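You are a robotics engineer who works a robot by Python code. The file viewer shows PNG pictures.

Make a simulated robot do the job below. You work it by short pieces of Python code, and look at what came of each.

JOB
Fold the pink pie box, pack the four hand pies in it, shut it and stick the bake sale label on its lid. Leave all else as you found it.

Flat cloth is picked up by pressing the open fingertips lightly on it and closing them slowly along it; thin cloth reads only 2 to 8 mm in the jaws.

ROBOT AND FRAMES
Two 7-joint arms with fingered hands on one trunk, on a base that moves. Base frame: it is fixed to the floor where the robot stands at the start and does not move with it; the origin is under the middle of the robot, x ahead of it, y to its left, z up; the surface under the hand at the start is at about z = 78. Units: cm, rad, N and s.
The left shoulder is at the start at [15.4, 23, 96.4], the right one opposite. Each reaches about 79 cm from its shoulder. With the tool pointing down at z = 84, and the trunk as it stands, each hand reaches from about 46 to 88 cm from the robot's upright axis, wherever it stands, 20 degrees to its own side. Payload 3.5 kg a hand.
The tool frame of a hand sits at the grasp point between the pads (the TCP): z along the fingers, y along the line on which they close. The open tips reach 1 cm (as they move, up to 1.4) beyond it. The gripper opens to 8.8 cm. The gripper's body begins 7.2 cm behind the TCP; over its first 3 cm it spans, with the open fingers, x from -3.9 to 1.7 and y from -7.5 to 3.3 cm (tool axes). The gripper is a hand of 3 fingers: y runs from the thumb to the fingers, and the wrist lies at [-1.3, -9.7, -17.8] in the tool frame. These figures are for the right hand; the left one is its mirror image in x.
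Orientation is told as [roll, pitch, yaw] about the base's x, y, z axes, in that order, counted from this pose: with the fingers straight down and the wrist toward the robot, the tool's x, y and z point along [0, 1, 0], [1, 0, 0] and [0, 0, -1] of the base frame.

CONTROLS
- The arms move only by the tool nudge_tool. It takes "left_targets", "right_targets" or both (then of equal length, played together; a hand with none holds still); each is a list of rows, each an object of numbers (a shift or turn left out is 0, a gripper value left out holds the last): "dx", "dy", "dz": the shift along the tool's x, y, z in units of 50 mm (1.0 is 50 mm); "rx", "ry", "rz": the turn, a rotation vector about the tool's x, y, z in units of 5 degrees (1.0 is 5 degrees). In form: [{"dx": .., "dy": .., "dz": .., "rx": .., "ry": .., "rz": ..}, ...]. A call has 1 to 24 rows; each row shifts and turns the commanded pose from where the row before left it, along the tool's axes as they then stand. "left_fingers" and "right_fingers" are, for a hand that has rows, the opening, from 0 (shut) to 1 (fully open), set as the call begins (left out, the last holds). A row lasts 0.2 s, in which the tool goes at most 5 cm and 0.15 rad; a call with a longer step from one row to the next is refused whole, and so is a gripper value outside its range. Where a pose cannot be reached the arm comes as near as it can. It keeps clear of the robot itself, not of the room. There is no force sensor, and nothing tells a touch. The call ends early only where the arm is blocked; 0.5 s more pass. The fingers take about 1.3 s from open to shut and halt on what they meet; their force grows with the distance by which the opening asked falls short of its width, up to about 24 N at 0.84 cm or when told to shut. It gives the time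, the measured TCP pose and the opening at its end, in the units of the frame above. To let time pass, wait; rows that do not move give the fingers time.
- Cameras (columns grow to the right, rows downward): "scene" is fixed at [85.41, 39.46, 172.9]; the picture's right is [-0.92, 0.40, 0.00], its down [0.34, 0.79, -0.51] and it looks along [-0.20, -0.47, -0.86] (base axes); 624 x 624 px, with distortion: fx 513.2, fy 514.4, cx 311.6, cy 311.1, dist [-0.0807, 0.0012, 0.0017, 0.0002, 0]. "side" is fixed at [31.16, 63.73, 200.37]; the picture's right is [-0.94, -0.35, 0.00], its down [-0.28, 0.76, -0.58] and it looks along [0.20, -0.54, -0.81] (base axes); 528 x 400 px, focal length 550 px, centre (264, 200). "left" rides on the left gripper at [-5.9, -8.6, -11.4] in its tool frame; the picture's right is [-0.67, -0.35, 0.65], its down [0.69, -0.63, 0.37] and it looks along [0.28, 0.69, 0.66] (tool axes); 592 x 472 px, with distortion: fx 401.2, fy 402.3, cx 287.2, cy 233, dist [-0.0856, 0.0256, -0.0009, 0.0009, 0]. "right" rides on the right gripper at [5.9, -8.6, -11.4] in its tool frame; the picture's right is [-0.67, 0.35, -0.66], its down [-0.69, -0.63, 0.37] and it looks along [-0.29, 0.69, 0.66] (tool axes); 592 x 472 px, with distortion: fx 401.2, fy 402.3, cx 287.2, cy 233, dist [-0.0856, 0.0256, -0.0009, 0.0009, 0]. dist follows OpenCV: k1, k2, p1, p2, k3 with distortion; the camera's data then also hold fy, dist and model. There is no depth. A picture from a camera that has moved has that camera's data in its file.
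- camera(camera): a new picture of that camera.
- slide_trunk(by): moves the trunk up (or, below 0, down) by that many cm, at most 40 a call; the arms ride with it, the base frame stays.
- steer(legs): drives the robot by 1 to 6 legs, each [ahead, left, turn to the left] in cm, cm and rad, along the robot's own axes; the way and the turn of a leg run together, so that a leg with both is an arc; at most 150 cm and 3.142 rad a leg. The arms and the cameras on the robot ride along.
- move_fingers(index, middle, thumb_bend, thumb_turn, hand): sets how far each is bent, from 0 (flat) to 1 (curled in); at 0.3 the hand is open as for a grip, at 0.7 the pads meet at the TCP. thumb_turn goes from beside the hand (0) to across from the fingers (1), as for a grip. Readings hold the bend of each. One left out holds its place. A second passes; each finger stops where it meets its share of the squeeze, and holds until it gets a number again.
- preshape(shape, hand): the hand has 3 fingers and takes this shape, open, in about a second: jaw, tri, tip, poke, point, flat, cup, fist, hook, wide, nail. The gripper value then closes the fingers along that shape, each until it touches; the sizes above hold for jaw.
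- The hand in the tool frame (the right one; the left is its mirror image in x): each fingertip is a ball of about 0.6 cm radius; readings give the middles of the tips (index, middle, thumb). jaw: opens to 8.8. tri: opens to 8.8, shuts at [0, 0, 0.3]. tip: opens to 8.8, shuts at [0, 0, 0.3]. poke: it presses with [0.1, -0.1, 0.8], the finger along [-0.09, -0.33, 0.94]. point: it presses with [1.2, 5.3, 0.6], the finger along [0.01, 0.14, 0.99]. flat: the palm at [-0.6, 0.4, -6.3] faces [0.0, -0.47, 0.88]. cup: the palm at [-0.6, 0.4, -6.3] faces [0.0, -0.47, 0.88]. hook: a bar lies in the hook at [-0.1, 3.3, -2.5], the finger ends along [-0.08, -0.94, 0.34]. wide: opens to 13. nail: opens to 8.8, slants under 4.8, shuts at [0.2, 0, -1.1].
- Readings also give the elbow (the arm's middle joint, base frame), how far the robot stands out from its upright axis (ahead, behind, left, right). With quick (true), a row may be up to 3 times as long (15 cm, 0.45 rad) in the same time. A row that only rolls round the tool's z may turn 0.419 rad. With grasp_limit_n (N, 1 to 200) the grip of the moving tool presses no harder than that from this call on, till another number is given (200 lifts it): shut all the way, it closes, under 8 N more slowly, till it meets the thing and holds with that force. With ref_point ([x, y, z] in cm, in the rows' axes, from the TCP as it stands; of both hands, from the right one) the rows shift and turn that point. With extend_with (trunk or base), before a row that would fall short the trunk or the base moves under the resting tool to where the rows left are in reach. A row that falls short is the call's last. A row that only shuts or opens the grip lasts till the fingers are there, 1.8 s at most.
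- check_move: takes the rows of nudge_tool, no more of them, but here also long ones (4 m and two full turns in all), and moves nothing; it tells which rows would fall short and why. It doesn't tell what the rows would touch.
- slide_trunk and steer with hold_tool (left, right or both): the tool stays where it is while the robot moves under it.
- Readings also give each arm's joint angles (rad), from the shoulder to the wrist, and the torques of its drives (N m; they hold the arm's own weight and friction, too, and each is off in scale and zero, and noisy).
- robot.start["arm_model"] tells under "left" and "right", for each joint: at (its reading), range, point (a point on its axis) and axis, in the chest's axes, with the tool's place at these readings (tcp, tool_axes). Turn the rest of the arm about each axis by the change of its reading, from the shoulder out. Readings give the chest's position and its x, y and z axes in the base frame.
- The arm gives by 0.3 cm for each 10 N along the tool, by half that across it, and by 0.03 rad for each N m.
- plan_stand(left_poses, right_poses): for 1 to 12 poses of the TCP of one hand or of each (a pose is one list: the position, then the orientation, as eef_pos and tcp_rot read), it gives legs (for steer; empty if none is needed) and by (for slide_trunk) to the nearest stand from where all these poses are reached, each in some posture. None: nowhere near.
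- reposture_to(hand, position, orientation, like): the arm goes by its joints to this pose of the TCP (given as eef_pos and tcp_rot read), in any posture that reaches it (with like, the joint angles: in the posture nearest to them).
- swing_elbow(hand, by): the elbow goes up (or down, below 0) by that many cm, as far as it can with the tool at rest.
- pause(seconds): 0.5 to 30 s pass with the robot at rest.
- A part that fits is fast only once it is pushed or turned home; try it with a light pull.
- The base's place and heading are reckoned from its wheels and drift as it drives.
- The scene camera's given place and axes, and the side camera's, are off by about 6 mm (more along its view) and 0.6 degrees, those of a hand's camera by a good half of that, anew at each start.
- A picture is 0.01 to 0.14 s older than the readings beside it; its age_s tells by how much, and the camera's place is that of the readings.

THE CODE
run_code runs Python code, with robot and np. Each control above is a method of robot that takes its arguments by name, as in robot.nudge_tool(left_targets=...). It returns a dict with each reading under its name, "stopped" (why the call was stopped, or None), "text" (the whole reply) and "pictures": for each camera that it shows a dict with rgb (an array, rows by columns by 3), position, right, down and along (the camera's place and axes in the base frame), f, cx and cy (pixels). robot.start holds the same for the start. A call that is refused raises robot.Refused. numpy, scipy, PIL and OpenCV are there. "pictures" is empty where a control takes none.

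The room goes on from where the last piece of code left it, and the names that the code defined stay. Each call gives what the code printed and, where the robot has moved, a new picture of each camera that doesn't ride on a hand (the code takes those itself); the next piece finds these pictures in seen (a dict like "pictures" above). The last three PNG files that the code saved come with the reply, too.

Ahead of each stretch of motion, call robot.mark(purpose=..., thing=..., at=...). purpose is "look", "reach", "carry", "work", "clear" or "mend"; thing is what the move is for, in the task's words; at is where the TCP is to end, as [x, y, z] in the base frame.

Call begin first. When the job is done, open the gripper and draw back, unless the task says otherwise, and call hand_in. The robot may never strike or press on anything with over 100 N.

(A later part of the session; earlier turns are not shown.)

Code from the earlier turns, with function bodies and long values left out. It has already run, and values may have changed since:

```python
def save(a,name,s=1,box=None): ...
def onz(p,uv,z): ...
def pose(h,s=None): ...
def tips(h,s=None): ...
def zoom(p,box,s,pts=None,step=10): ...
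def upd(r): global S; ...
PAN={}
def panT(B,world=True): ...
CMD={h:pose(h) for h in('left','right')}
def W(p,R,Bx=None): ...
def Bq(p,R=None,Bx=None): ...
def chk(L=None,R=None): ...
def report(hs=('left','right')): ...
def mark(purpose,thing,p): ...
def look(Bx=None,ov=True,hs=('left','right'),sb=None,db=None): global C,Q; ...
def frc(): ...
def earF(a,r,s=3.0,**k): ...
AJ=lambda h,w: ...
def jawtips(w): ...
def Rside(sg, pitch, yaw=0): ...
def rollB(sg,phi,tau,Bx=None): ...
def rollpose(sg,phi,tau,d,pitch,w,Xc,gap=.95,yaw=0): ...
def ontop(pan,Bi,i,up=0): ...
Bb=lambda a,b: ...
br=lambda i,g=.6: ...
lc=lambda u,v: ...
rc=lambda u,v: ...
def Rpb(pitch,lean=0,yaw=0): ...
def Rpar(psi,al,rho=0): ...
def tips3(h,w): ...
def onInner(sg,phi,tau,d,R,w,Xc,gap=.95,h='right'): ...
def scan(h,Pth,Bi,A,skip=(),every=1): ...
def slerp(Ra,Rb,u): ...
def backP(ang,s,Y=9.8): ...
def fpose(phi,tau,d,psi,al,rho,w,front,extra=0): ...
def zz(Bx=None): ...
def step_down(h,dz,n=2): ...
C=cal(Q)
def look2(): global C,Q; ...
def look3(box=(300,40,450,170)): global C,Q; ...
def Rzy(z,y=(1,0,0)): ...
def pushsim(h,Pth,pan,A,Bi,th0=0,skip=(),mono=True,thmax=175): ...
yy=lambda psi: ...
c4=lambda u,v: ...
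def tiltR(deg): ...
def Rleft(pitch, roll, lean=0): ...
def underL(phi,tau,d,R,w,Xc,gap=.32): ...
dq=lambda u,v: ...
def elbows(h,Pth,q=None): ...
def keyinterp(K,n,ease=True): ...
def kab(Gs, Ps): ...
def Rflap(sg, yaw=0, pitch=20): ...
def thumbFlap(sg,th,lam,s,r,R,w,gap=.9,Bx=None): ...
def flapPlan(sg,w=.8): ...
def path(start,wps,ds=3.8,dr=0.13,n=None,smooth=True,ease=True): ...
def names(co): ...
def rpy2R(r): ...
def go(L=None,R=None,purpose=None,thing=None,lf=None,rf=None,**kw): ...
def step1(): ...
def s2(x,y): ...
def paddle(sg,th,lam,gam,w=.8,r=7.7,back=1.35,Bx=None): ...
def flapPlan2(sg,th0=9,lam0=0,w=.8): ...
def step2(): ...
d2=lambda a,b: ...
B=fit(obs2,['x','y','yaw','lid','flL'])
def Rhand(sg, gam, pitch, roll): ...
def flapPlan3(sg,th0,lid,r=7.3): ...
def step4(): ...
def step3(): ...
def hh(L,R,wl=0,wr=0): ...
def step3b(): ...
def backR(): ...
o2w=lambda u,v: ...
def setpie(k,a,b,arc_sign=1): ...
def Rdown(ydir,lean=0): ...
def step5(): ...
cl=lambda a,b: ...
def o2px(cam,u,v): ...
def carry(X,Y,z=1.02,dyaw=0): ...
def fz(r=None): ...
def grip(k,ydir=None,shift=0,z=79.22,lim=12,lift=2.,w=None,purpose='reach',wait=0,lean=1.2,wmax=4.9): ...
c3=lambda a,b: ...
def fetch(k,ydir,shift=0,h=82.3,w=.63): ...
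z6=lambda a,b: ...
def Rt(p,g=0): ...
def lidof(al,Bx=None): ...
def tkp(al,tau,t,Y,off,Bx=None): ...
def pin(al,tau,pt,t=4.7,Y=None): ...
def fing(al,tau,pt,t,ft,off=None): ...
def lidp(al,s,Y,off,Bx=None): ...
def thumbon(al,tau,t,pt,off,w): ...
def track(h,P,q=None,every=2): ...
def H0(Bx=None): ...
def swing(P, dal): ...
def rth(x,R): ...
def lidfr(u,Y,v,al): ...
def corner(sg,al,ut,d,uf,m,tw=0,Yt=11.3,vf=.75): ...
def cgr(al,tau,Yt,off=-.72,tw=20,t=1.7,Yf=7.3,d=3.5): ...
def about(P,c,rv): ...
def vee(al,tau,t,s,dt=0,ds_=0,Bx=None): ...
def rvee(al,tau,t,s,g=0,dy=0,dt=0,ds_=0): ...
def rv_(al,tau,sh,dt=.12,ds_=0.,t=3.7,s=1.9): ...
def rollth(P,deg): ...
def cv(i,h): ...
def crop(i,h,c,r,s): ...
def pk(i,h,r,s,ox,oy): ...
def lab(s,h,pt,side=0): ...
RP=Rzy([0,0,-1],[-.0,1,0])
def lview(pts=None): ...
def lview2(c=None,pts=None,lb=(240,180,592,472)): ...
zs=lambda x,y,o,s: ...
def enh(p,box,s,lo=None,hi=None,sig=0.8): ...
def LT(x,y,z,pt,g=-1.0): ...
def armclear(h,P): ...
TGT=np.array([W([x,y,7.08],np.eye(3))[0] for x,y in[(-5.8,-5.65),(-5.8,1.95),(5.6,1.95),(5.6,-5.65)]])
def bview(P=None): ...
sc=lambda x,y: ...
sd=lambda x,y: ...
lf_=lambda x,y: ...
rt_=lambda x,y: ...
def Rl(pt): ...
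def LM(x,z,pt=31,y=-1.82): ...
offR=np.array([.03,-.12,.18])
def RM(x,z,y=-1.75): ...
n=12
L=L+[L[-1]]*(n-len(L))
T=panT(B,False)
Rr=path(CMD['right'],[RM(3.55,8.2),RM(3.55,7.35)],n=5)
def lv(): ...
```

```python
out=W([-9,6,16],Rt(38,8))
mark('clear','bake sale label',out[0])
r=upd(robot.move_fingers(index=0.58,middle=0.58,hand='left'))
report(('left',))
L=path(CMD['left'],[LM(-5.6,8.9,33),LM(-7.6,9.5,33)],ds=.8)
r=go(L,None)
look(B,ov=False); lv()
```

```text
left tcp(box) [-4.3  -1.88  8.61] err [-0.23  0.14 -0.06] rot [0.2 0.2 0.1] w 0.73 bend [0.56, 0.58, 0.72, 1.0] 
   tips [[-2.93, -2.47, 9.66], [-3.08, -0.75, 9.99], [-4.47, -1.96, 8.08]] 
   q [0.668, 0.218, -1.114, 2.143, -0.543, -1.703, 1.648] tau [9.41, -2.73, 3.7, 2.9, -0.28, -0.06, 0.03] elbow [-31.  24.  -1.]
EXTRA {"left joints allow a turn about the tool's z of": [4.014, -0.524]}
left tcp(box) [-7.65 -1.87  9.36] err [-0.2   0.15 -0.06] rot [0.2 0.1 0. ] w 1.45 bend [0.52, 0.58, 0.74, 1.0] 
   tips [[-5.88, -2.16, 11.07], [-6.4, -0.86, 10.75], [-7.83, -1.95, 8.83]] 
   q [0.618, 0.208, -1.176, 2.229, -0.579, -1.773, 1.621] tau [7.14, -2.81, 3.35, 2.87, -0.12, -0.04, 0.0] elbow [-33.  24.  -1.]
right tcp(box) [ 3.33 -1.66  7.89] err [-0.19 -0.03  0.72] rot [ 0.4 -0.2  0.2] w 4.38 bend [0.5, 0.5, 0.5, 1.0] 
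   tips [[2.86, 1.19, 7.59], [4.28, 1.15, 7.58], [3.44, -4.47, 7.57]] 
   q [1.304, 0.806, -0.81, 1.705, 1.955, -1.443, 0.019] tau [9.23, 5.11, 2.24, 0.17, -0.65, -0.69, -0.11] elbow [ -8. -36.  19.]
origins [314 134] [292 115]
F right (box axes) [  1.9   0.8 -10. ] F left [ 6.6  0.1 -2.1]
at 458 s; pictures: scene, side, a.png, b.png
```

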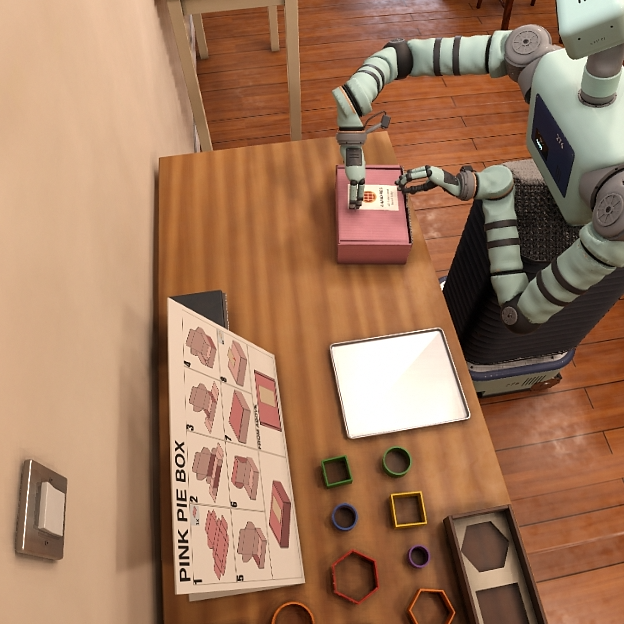

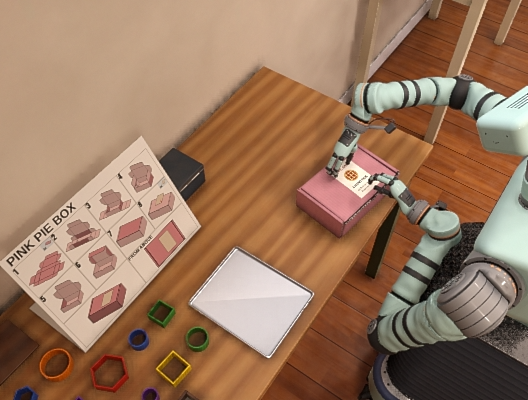

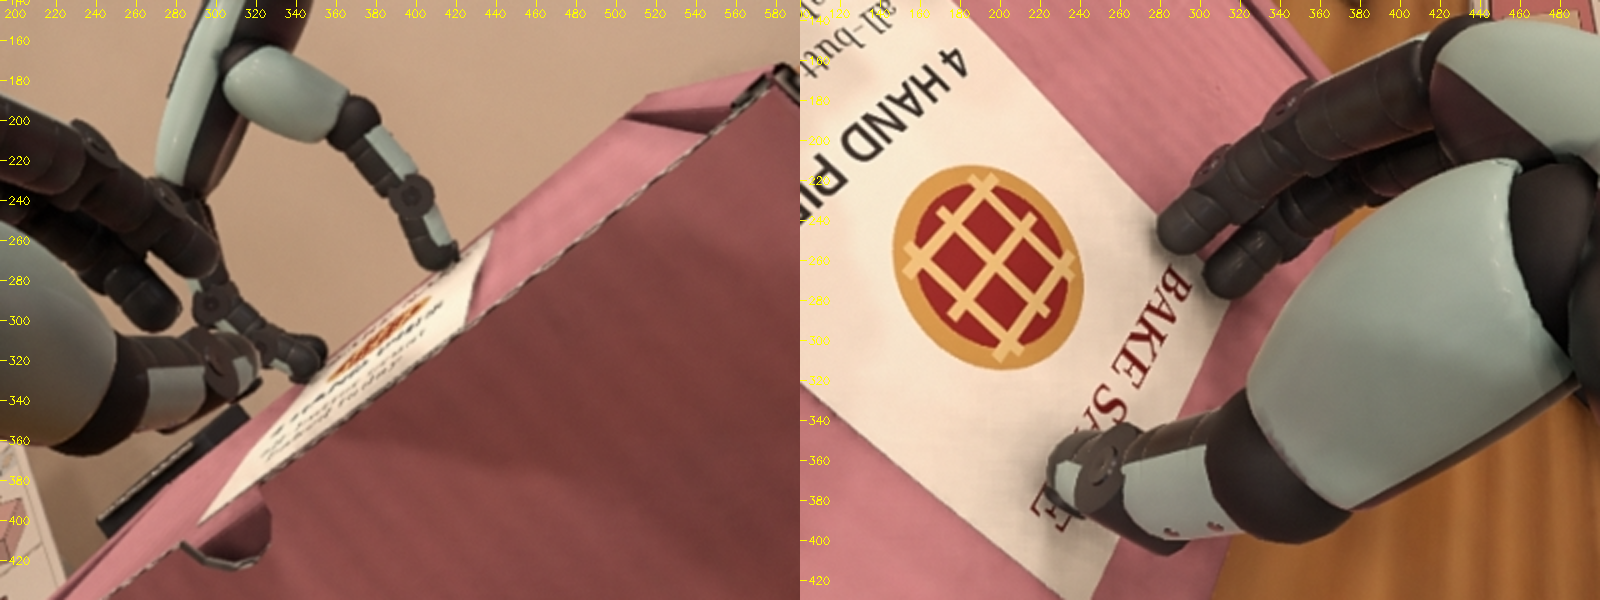

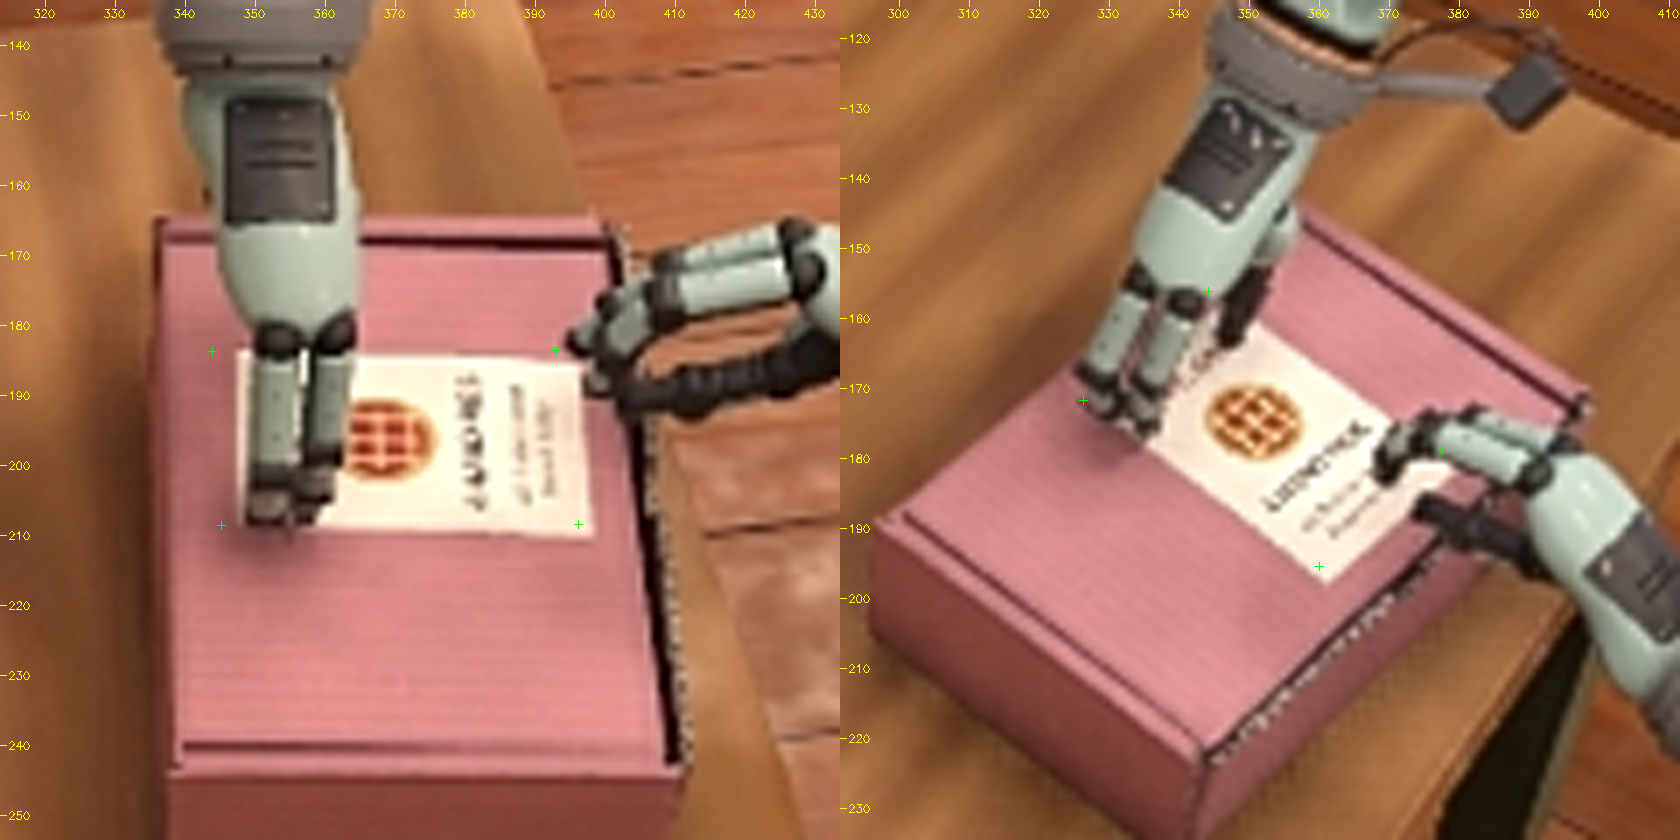

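```python
z=B['z']+7.0
pk={'labBR':('scene',sc(237,350)),'labBL':('scene',sc(240,527)),'labFL':('scene',sc(594,538)),'labFLs':('side',sd(1325,583)),'labFR':('scene',sc(580,364)),
'lidBR':('scene',sc(168,243)),'lidBL':('scene',sc(183,744)),'lidFL':('scene',sc(665,750)),'lidBLs':('side',sd(905,517)),'lidFLs':('side',sd(1207,745))}
for n,(c,uv) in pk.items(): print(n,Bq(np.ravel(onz(C[c],np.array(uv),z))).round(2))
```

```text
labBR [ 4.75 -5.77  7.  ]
labBL [4.99 1.97 7.  ]
labFL [-6.29  2.48  7.  ]
labFLs [-6.42  2.38  7.  ]
labFR [-6.56 -5.1   7.  ]
lidBR [  6.87 -10.75   7.  ]
lidBL [ 7.12 10.72  7.  ]
lidFL [-7.65 11.03  7.  ]
lidBLs [ 6.85 10.85  7.  ]
lidFLs [-7.81 11.06  7.  ]
at 458 s; pictures: none, as the robot has not moved
```

```python
def dab(x0,y0,x1,y1,zp,zl=9.0):
    a=path(CMD['right'],[RM(x0,8.4,y0),RM((x0+x1)/2,zl+.3,(y0+y1)/2),RM(x1,8.6,y1)],n=5,ease=False)
    return a+[RM(x1,7.9,y1),RM(x1,(7.9+zp)/2-.1,y1),RM(x1,zp,y1),RM(x1,zp,y1)]
Rr=dab(3.5,-1.75,-0.7,-1.6,7.2)
Lp=W([-7,9,18],Rt(35,0))
L=path(CMD['left'],[LM(-8.3,12,34,-0.5),Lp],n=len(Rr))
print(hh(L,Rr,.3,.5),armclear('left',L),[np.round(Bq(p),1).tolist() for p,_ in Rr])
r=go(L,Rr,'work','bake sale label',mh='right')
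look(B,ov=False); lv()
```

```text
[7.9, 7.2, 6.2, 5.1, 4.5, 5.5, 6.7, 7.9, 8.5] [16.2, 16.4, 16.5, 16.6, 16.9, 23.8, 23.5, 22.7, 22.3] [[3.4, -1.6, 8.3], [2.5, -1.6, 8.9], [1.4, -1.6, 9.1], [0.3, -1.5, 8.9], [-0.7, -1.5, 8.4], [-0.7, -1.5, 7.7], [-0.7, -1.5, 7.3], [-0.7, -1.5, 7.0], [-0.7, -1.5, 7.0]]
NOT RUN: left hand would fall short: row 6, 7, 8, 9 (row 6: joint 4 at its end (1 is at the shoulder); short by 1.6 cm and 0.017 rad; the last pose is in reach with the trunk moved by 5.0 cm; with extend_with the robot looks for a place from which the rows are in reach)
left fingertips at the last pose, as now bent (base frame): [[40.5, -18.6, 98.2], [40.7, -17.1, 98.0], [38.9, -17.4, 96.0]]
right fingertips at the last pose, as now bent (base frame): [[41.3, -27.0, 85.4], [42.6, -27.6, 85.4], [39.6, -32.4, 85.4]]

origins [314 134] [292 115]
F right (box axes) [  1.9   0.8 -10. ] F left [ 6.6  0.1 -2.1]
at 458 s; pictures: scene, side, a.png, b.png
```

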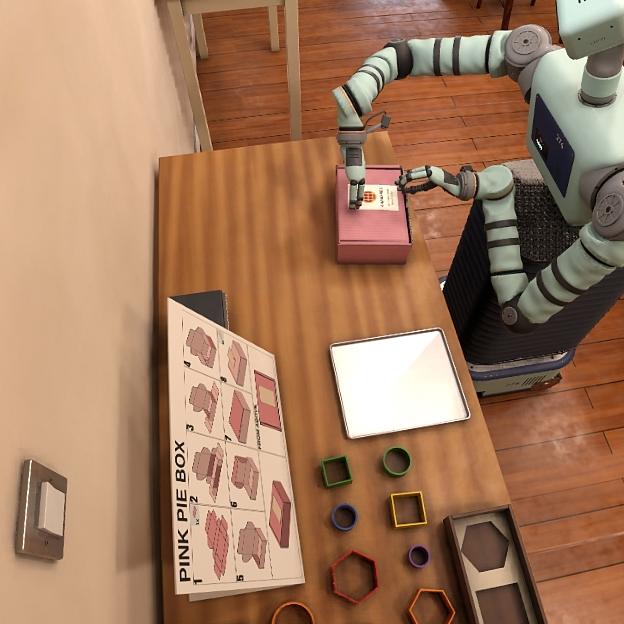

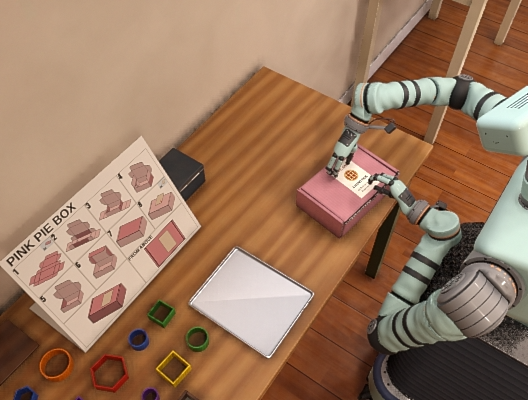

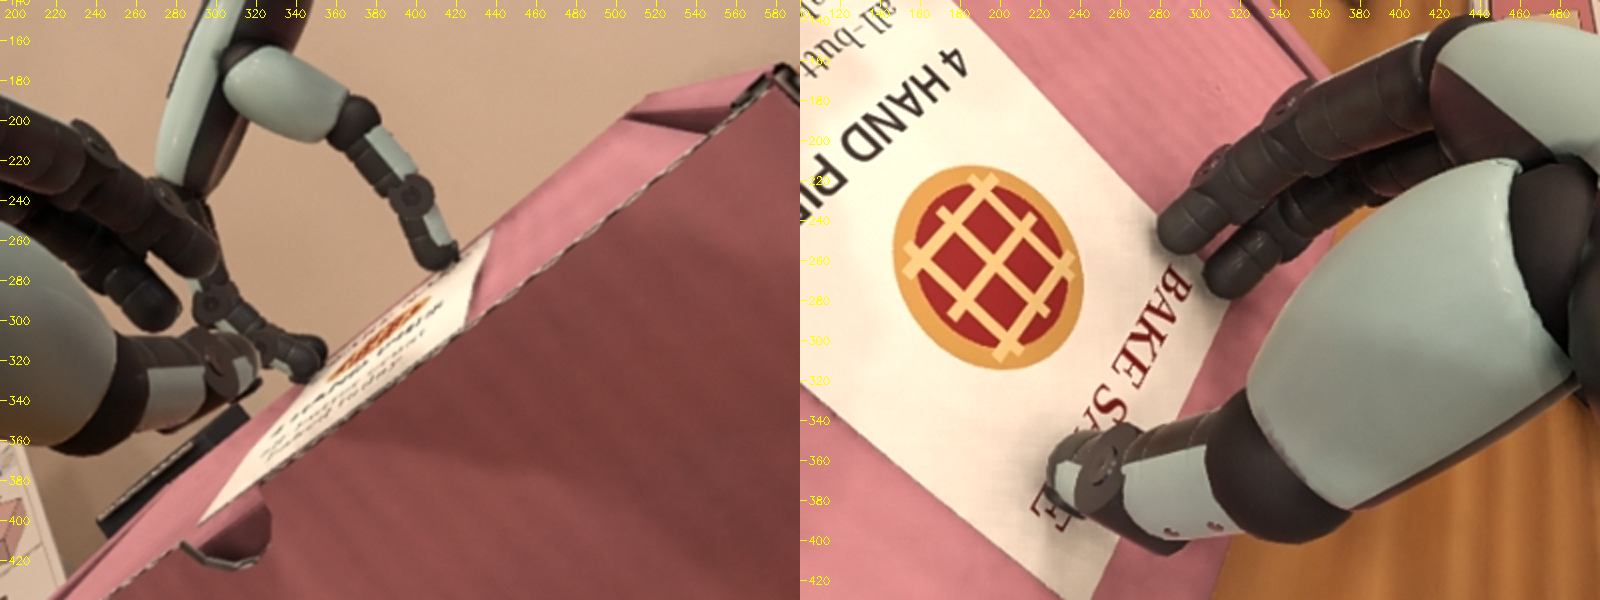

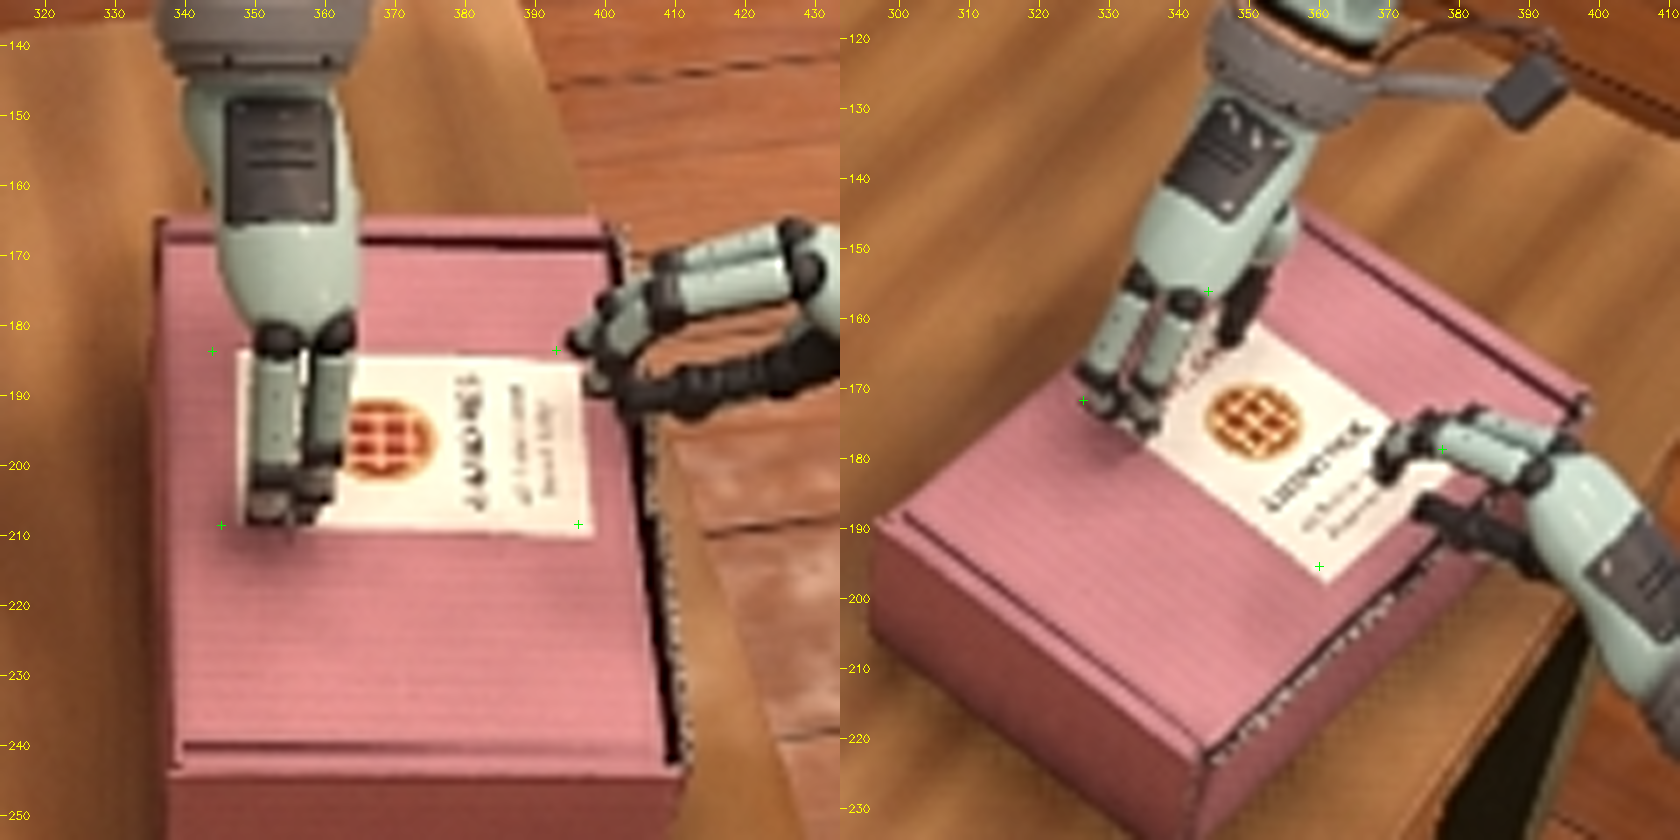

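```python
Lp=W([0,13,16],Rt(30,3))
L=path(CMD['left'],[W([-7.2,2,11.5],Rl(32)),Lp],n=len(Rr))
Lf=path(Lp,[W([7,25,20],Rt(30,5))],n=9)
chk(L+Lf)
print(hh(L,Rr,.3,.5),armclear('left',L+Lf)); track('left',L+Lf,every=3)
```

```text
every row is in reach
left fingertips at the last pose, as now bent (base frame): [[59.5, -9.3, 100.4], [59.8, -7.9, 100.1], [58.1, -8.3, 98.0]]
[7.6, 6.4, 4.8, 4.0, 4.4, 6.1, 7.6, 8.9, 9.5] [16.1, 16.1, 15.8, 15.6, 15.3, 15.1, 14.8, 14.5, 14.3, 14.3, 14.4, 14.5, 14.7, 15.0, 15.3, 15.7, 16.2, 16.4]
   0 [-7.5 -0.8 10.1] e 0.0 [ 0.6  0.2 -1.1  2.3 -0.6 -1.8  1.6] elbow [-33.  25.  -1.]
   3 [-6.   5.3 13. ] e 0.0 [ 0.6  0.4 -1.   2.4 -0.5 -1.6  1.5] elbow [-33.  30.  -0.]
   6 [-2.4 10.7 15.2] e 0.0 [ 0.6  0.6 -0.7  2.5 -0.3 -1.4  1.4] elbow [-34.  35.   2.]
   9 [ 0.5 13.9 16.3] e 0.0 [ 0.6  0.7 -0.6  2.4 -0.2 -1.2  1.4] elbow [-34.  37.   4.]
   12 [ 3.1 18.4 17.8] e 0.0 [ 0.6  0.8 -0.4  2.3 -0.1 -1.1  1.4] elbow [-34.  40.   6.]
   15 [ 5.7 22.8 19.3] e 0.0 [ 0.6  0.9 -0.3  2.2  0.  -0.9  1.4] elbow [-34.  43.   9.]
   17 [ 7. 25. 20.] e 0.0 [ 0.6  0.9 -0.3  2.2  0.1 -0.8  1.4] elbow [-34.  44.  10.]
at 458 s; pictures: scene, side
```

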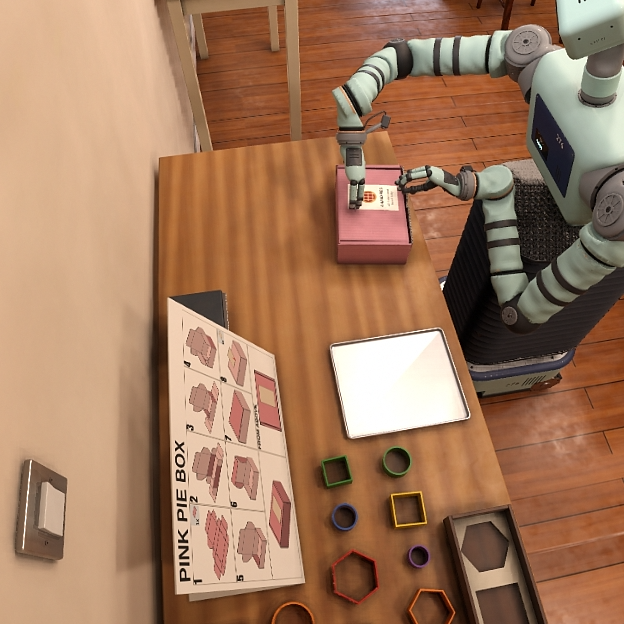

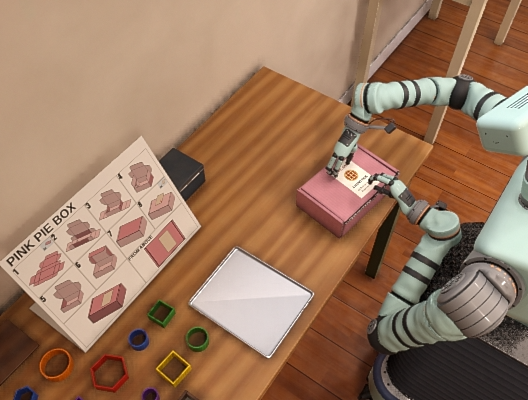

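```python
r=go(L,Rr,'work','bake sale label',mh='right')
look(B,ov=False)
def lv():
    save(np.hstack([zoom(C['left'],(292,172,592,472),2,pts=None,step=20),zoom(C['right'],(100,130,500,430),2,pts=None,step=20)]),'a.png')
    bview(None); frc()
lv()
```

```text
EXTRA {"left joints allow a turn about the tool's z of": [2.269, -1.222], "right joints allow a turn about the tool's z of": [1.92, -1.396]}
left tcp(box) [-0.16 13.26 16.14] err [-0.16  0.26  0.14] rot [0.2 0.1 0.3] w 1.07 bend [0.56, 0.58, 0.74, 1.0] 
   tips [[1.27, 12.77, 17.83], [1.09, 14.14, 17.61], [-0.31, 13.21, 15.6]] 
   q [0.693, 0.78, -0.731, 2.445, -0.175, -1.405, 1.6] tau [10.98, 4.57, 6.11, 2.02, -0.24, -0.02, 0.1] elbow [-31.  40.   7.]
right tcp(box) [-0.68 -1.55  7.64] err [ 0.05 -0.07  0.62] rot [ 0.1 -0.1  0.1] w 4.47 bend [0.5, 0.51, 0.49, 1.0] 
   tips [[-1.14, 1.3, 7.32], [0.12, 1.2, 7.35], [-0.74, -4.52, 7.42]] 
   q [1.265, 0.84, -0.815, 1.885, 1.89, -1.428, 0.157] tau [8.48, 3.9, 2.07, 0.83, -0.07, -0.44, -0.07] elbow [ -9. -38.  19.]
origins [314 134] [292 115]
F right (box axes) [ -0.2   2.1 -10.1] F left [ 7.2 -1.   0.2]
at 461 s; pictures: scene, side, a.png, b.png
```

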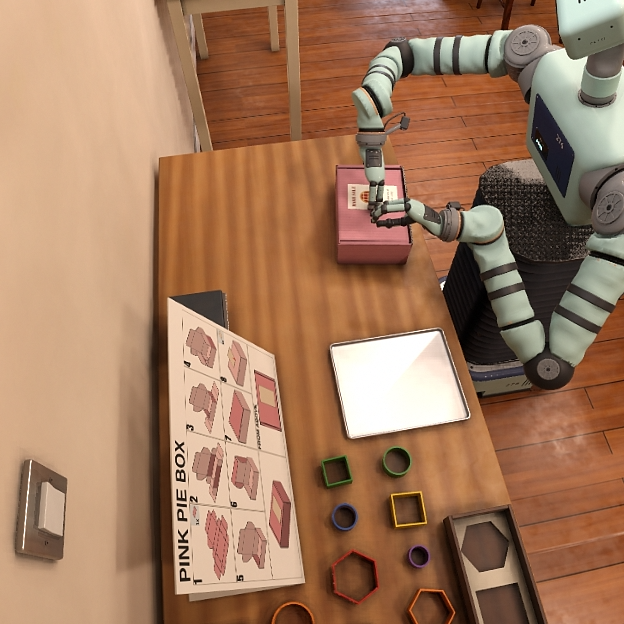

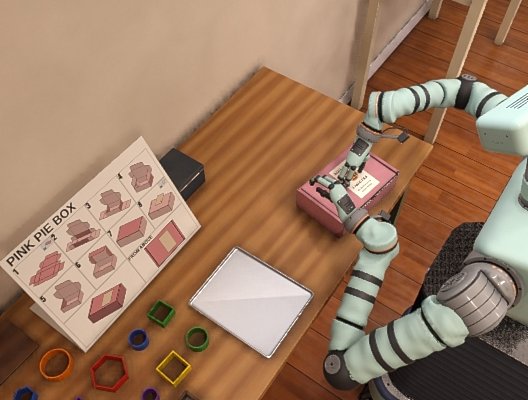

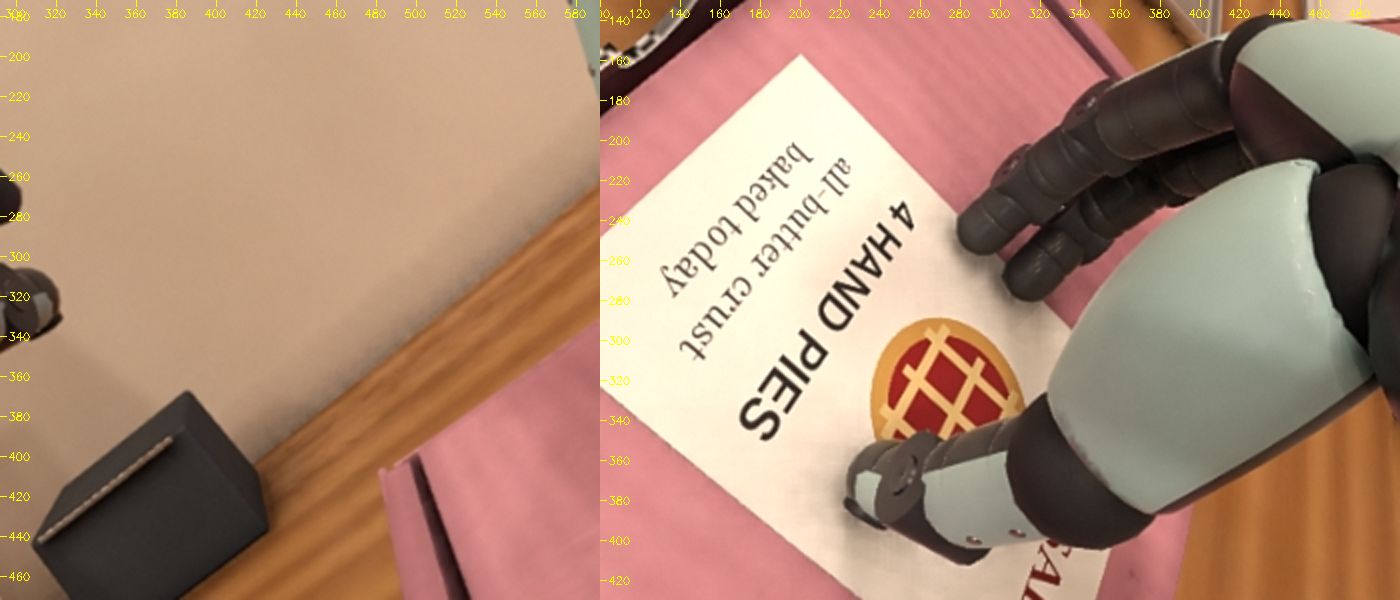

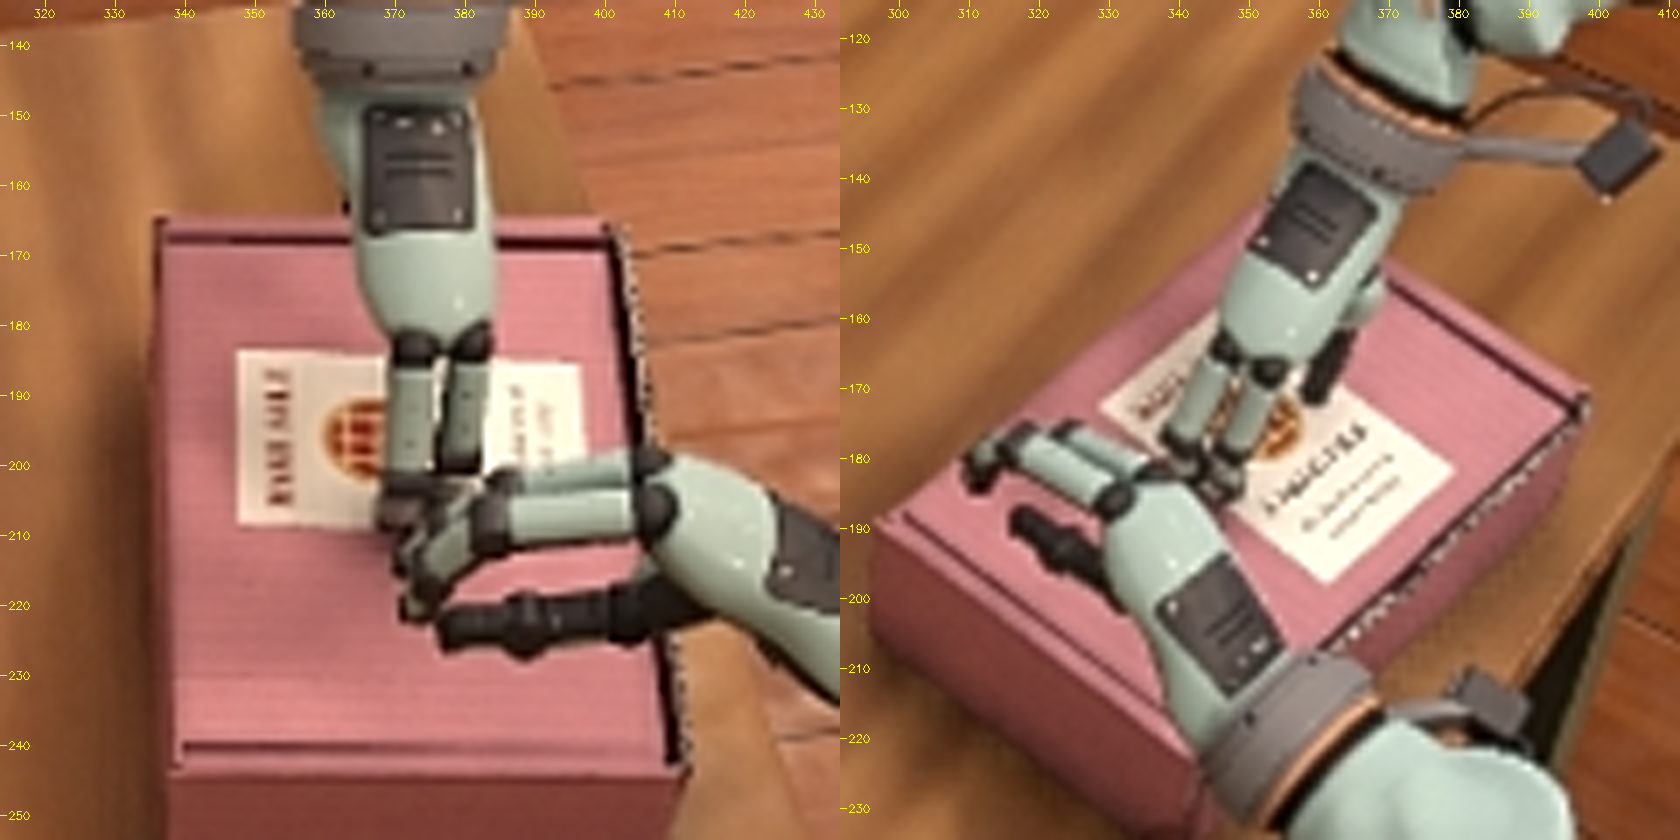

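```python
def dab(x0,y0,x1,y1,zt,dz=.55):
    z0=Bq(pose('right')[0])[2]
    a=path(CMD['right'],[RM(x0,z0+.6,y0),RM((x0+x1)/2,max(z0,zt)+1.3,(y0+y1)/2),RM(x1,zt+.8,y1)],n=5,ease=False)
    return a+[RM(x1,zt+.1,y1),RM(x1,zt-dz*.6,y1),RM(x1,zt-dz,y1),RM(x1,zt-dz,y1)]
Rr=dab(-0.7,-1.6,-4.6,-1.4,7.45,.55)
Lf=path(CMD['left'],[W([7,25,20],Rt(30,5))],n=len(Rr))
r=go(Lf,Rr,'work','bake sale label',mh='right',lf=1.0,grasp_limit_n=200)
look(B,ov=False); lv()
```

```text
EXTRA {"left joints allow a turn about the tool's z of": [4.887, -2.094], "right joints allow a turn about the tool's z of": [1.745, -1.571]}
left tcp(box) [ 6.9  25.29 20.14] err [-0.1   0.29  0.14] rot [-0.  -0.2  0.3] w 8.15 bend [0.31, 0.3, 0.35, 0.97] 
   tips [[9.43, 24.82, 24.21], [9.72, 26.17, 24.42], [4.44, 25.3, 15.74]] 
   q [0.716, 1.168, -0.485, 2.208, -0.059, -0.904, 1.723] tau [12.2, 7.92, 7.89, 0.8, -0.12, -0.01, 0.0] elbow [-34.  47.  16.]
right tcp(box) [-4.64 -1.14  7.67] err [-0.01  0.14  0.95] rot [ 0.  -0.2  0.1] w 4.44 bend [0.5, 0.51, 0.52, 1.0] 
   tips [[-5.11, 1.71, 7.35], [-3.85, 1.62, 7.37], [-4.65, -4.06, 7.35]] 
   q [1.248, 0.862, -0.84, 2.035, 1.824, -1.408, 0.288] tau [5.21, 4.71, -0.43, 0.21, -0.22, -0.95, -0.15] elbow [ -9. -38.  19.]
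origins [314 134] [292 115]
F right (box axes) [  0.3   3.2 -16.8] F left [ 8.3 -1.2  0.8]
at 466 s; pictures: scene, side, a.png, b.png
```

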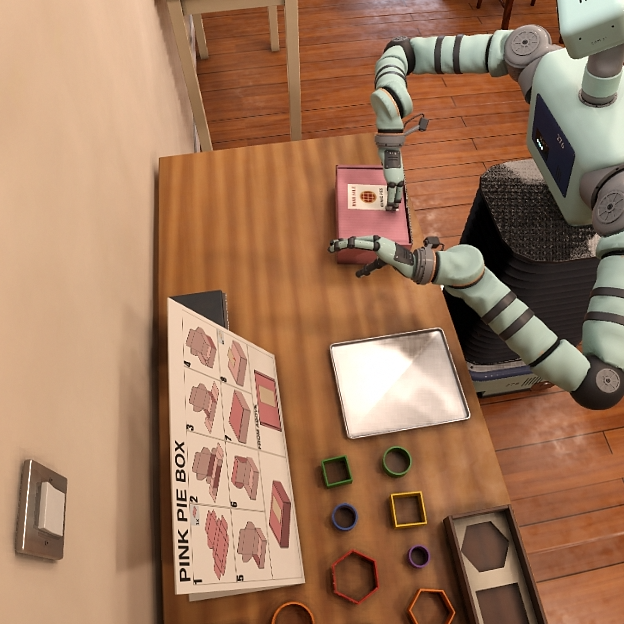

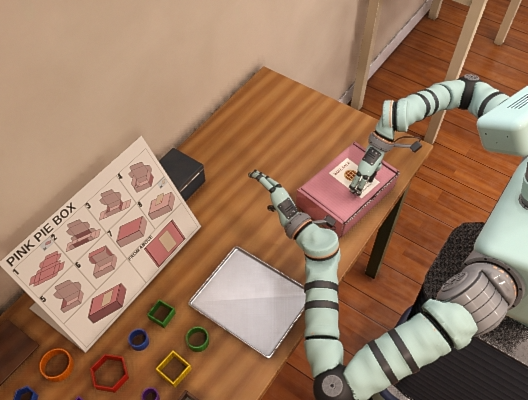

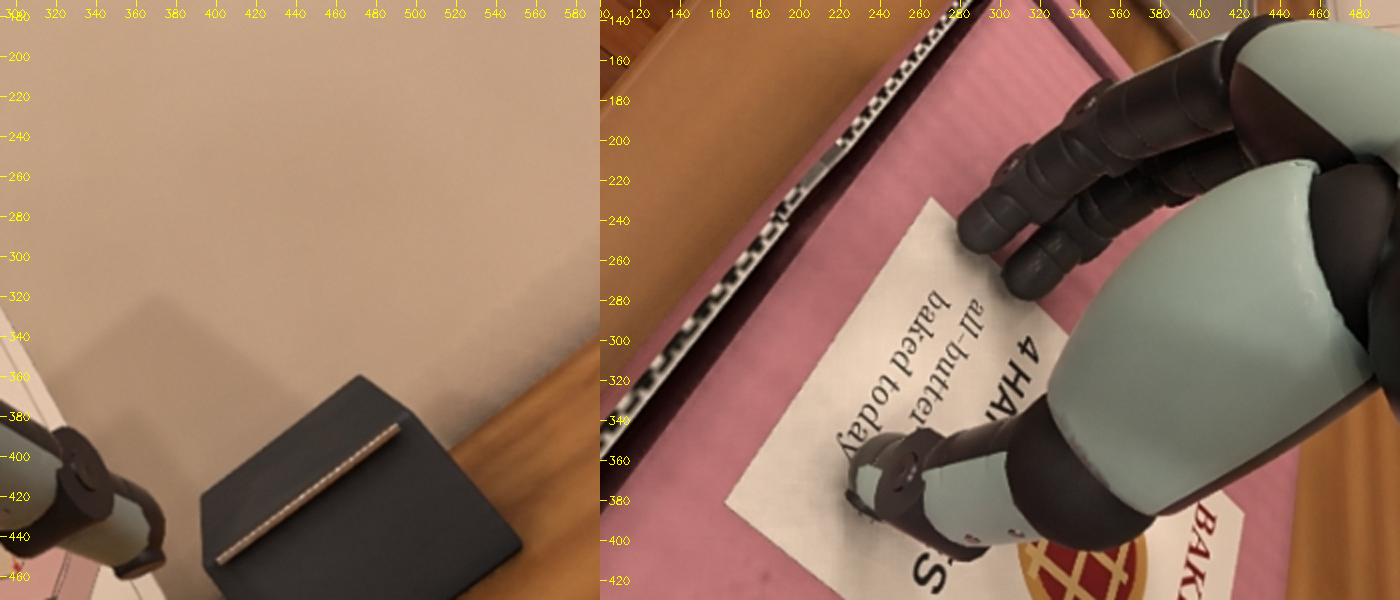

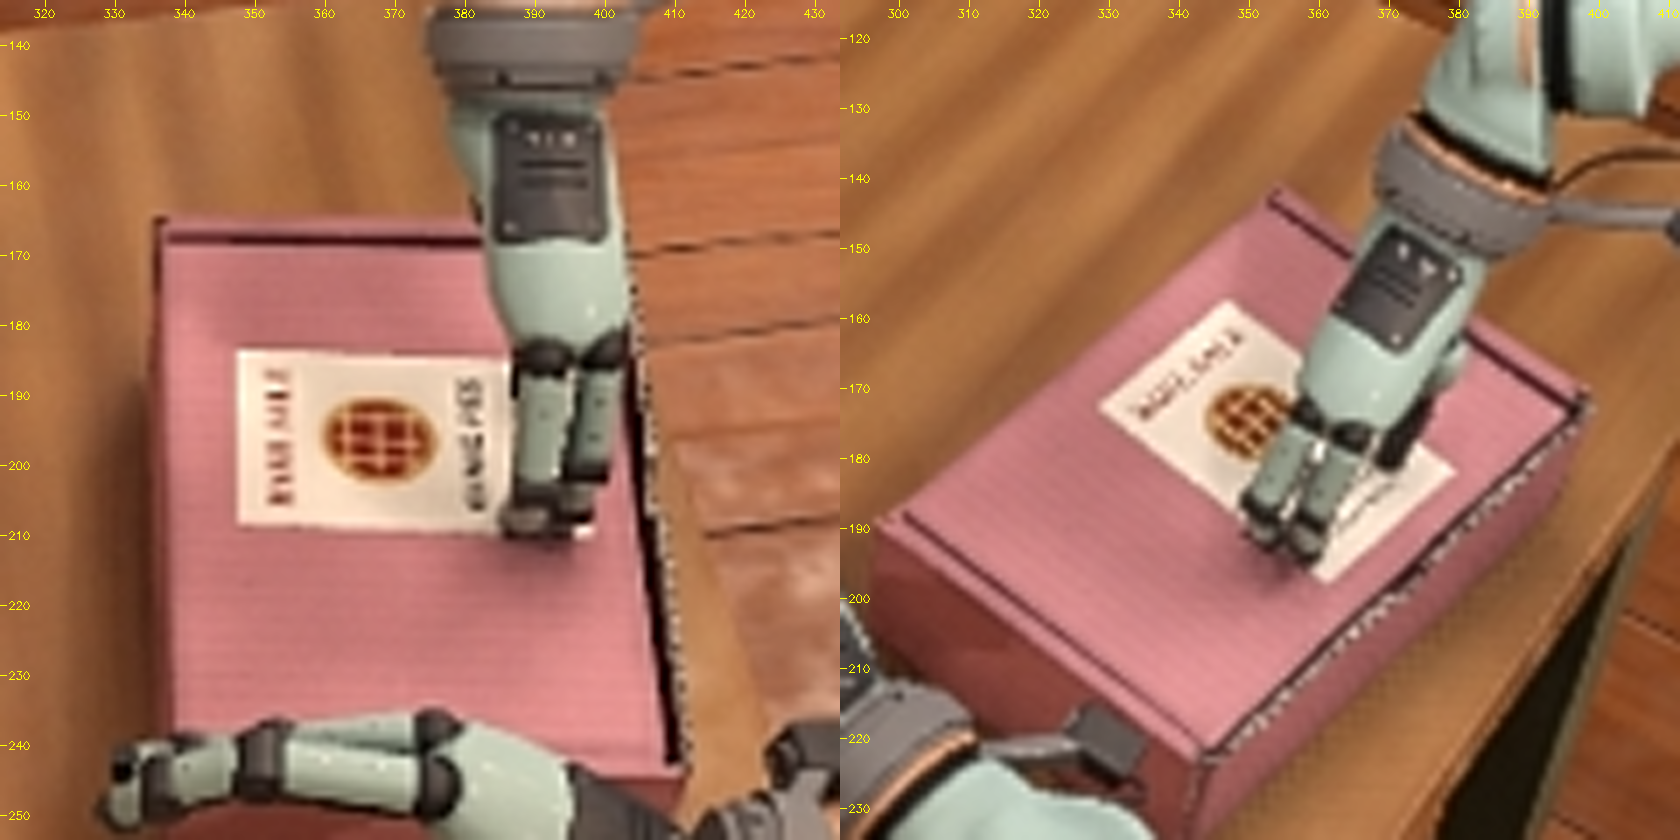

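```python
def press(x,y,zt,dz=.5): return [RM(x,zt+.1,y),RM(x,zt-dz*.6,y),RM(x,zt-dz,y),RM(x,zt-dz,y)]
def hop(a,b): 
    (x0,y0,z0),(x1,y1,z1)=a,b
    return path(RM(x0,z0-.5,y0),[RM(x0,z0+.6,y0),RM((x0+x1)/2,max(z0,z1)+1.2,(y0+y1)/2),RM(x1,z1+.8,y1)],n=5,ease=False)
a,b,c=(-4.4,-1.45,7.68),(-0.8,-1.6,7.72),(3.0,-1.8,7.92)
up=[RM(-4.6,8.0,-1.4),RM(-4.55,8.9,-1.4)]
r=go(None,up,'work','bake sale label',mh='right',quiet=True)
Rr=[RM(-4.5,9.0,-1.45),RM(-4.45,8.8,-1.45),RM(-4.4,8.4,-1.45)]+press(*a)+hop(a,b)+press(*b)
r=go(None,Rr,'work','bake sale label',mh='right',rf=0.15); frc()
Rr=hop(b,c)+press(*c)
r=go(None,Rr,'work','bake sale label',mh='right')
look(B,ov=False); lv()
```

```text
EXTRA {"right joints allow a turn about the tool's z of": [1.745, -1.396]}
EXTRA {"right joints allow a turn about the tool's z of": [1.92, -1.396]}
left tcp(box) [ 7.01 25.12 20.16] err [0.01 0.12 0.16] rot [-0.  -0.2  0.3] w 8.15 bend [0.31, 0.3, 0.35, 0.97] 
   tips [[9.54, 24.65, 24.23], [9.83, 26.0, 24.44], [4.54, 25.13, 15.76]] 
   q [0.714, 1.168, -0.485, 2.208, -0.059, -0.904, 1.724] tau [12.64, 7.98, 7.88, 0.8, -0.12, 0.01, 0.02] elbow [-34.  48.  16.]
right tcp(box) [-0.81 -1.43  7.71] err [0.02 0.05 0.67] rot [0.  0.  0.1] w 1.42 bend [0.64, 0.64, 0.63, 1.0] 
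   tips [[-1.36, -0.24, 7.43], [0.05, -0.19, 7.53], [-0.65, -2.86, 7.58]] 
   q [1.272, 0.848, -0.829, 1.89, 1.89, -1.415, 0.159] tau [8.92, 3.45, 1.82, 0.33, -0.14, -0.44, -0.14] elbow [ -9. -38.  19.]
F right (box axes) [  0.6   2.4 -11.2] F left [ 9.1 -1.5  1. ]
EXTRA {"right joints allow a turn about the tool's z of": [2.094, -1.396]}
left tcp(box) [ 6.95 25.29 20.17] err [-0.05  0.29  0.17] rot [-0.  -0.2  0.3] w 8.15 bend [0.31, 0.3, 0.35, 0.97] 
   tips [[9.49, 24.82, 24.24], [9.77, 26.17, 24.45], [4.49, 25.3, 15.77]] 
   q [0.714, 1.169, -0.483, 2.21, -0.058, -0.906, 1.723] tau [12.48, 7.96, 7.95, 0.89, -0.11, -0.05, 0.02] elbow [-34.  48.  16.]
right tcp(box) [ 2.95 -1.66  7.92] err [-0.02  0.02  0.68] rot [0.  0.  0.1] w 1.32 bend [0.64, 0.64, 0.64, 1.0] 
   tips [[2.44, -0.4, 7.65], [3.86, -0.42, 7.64], [2.91, -2.99, 7.66]] 
   q [1.295, 0.808, -0.801, 1.73, 1.948, -1.456, 0.044] tau [10.3, 4.77, 2.72, 1.19, -0.14, -0.4, -0.07] elbow [ -8. -37.  19.]
origins [314 134] [292 115]
F right (box axes) [-0.   0.3 -7.7] F left [ 8.  -1.1  0.9]
at 478 s; pictures: scene, side, a.png, b.png
```

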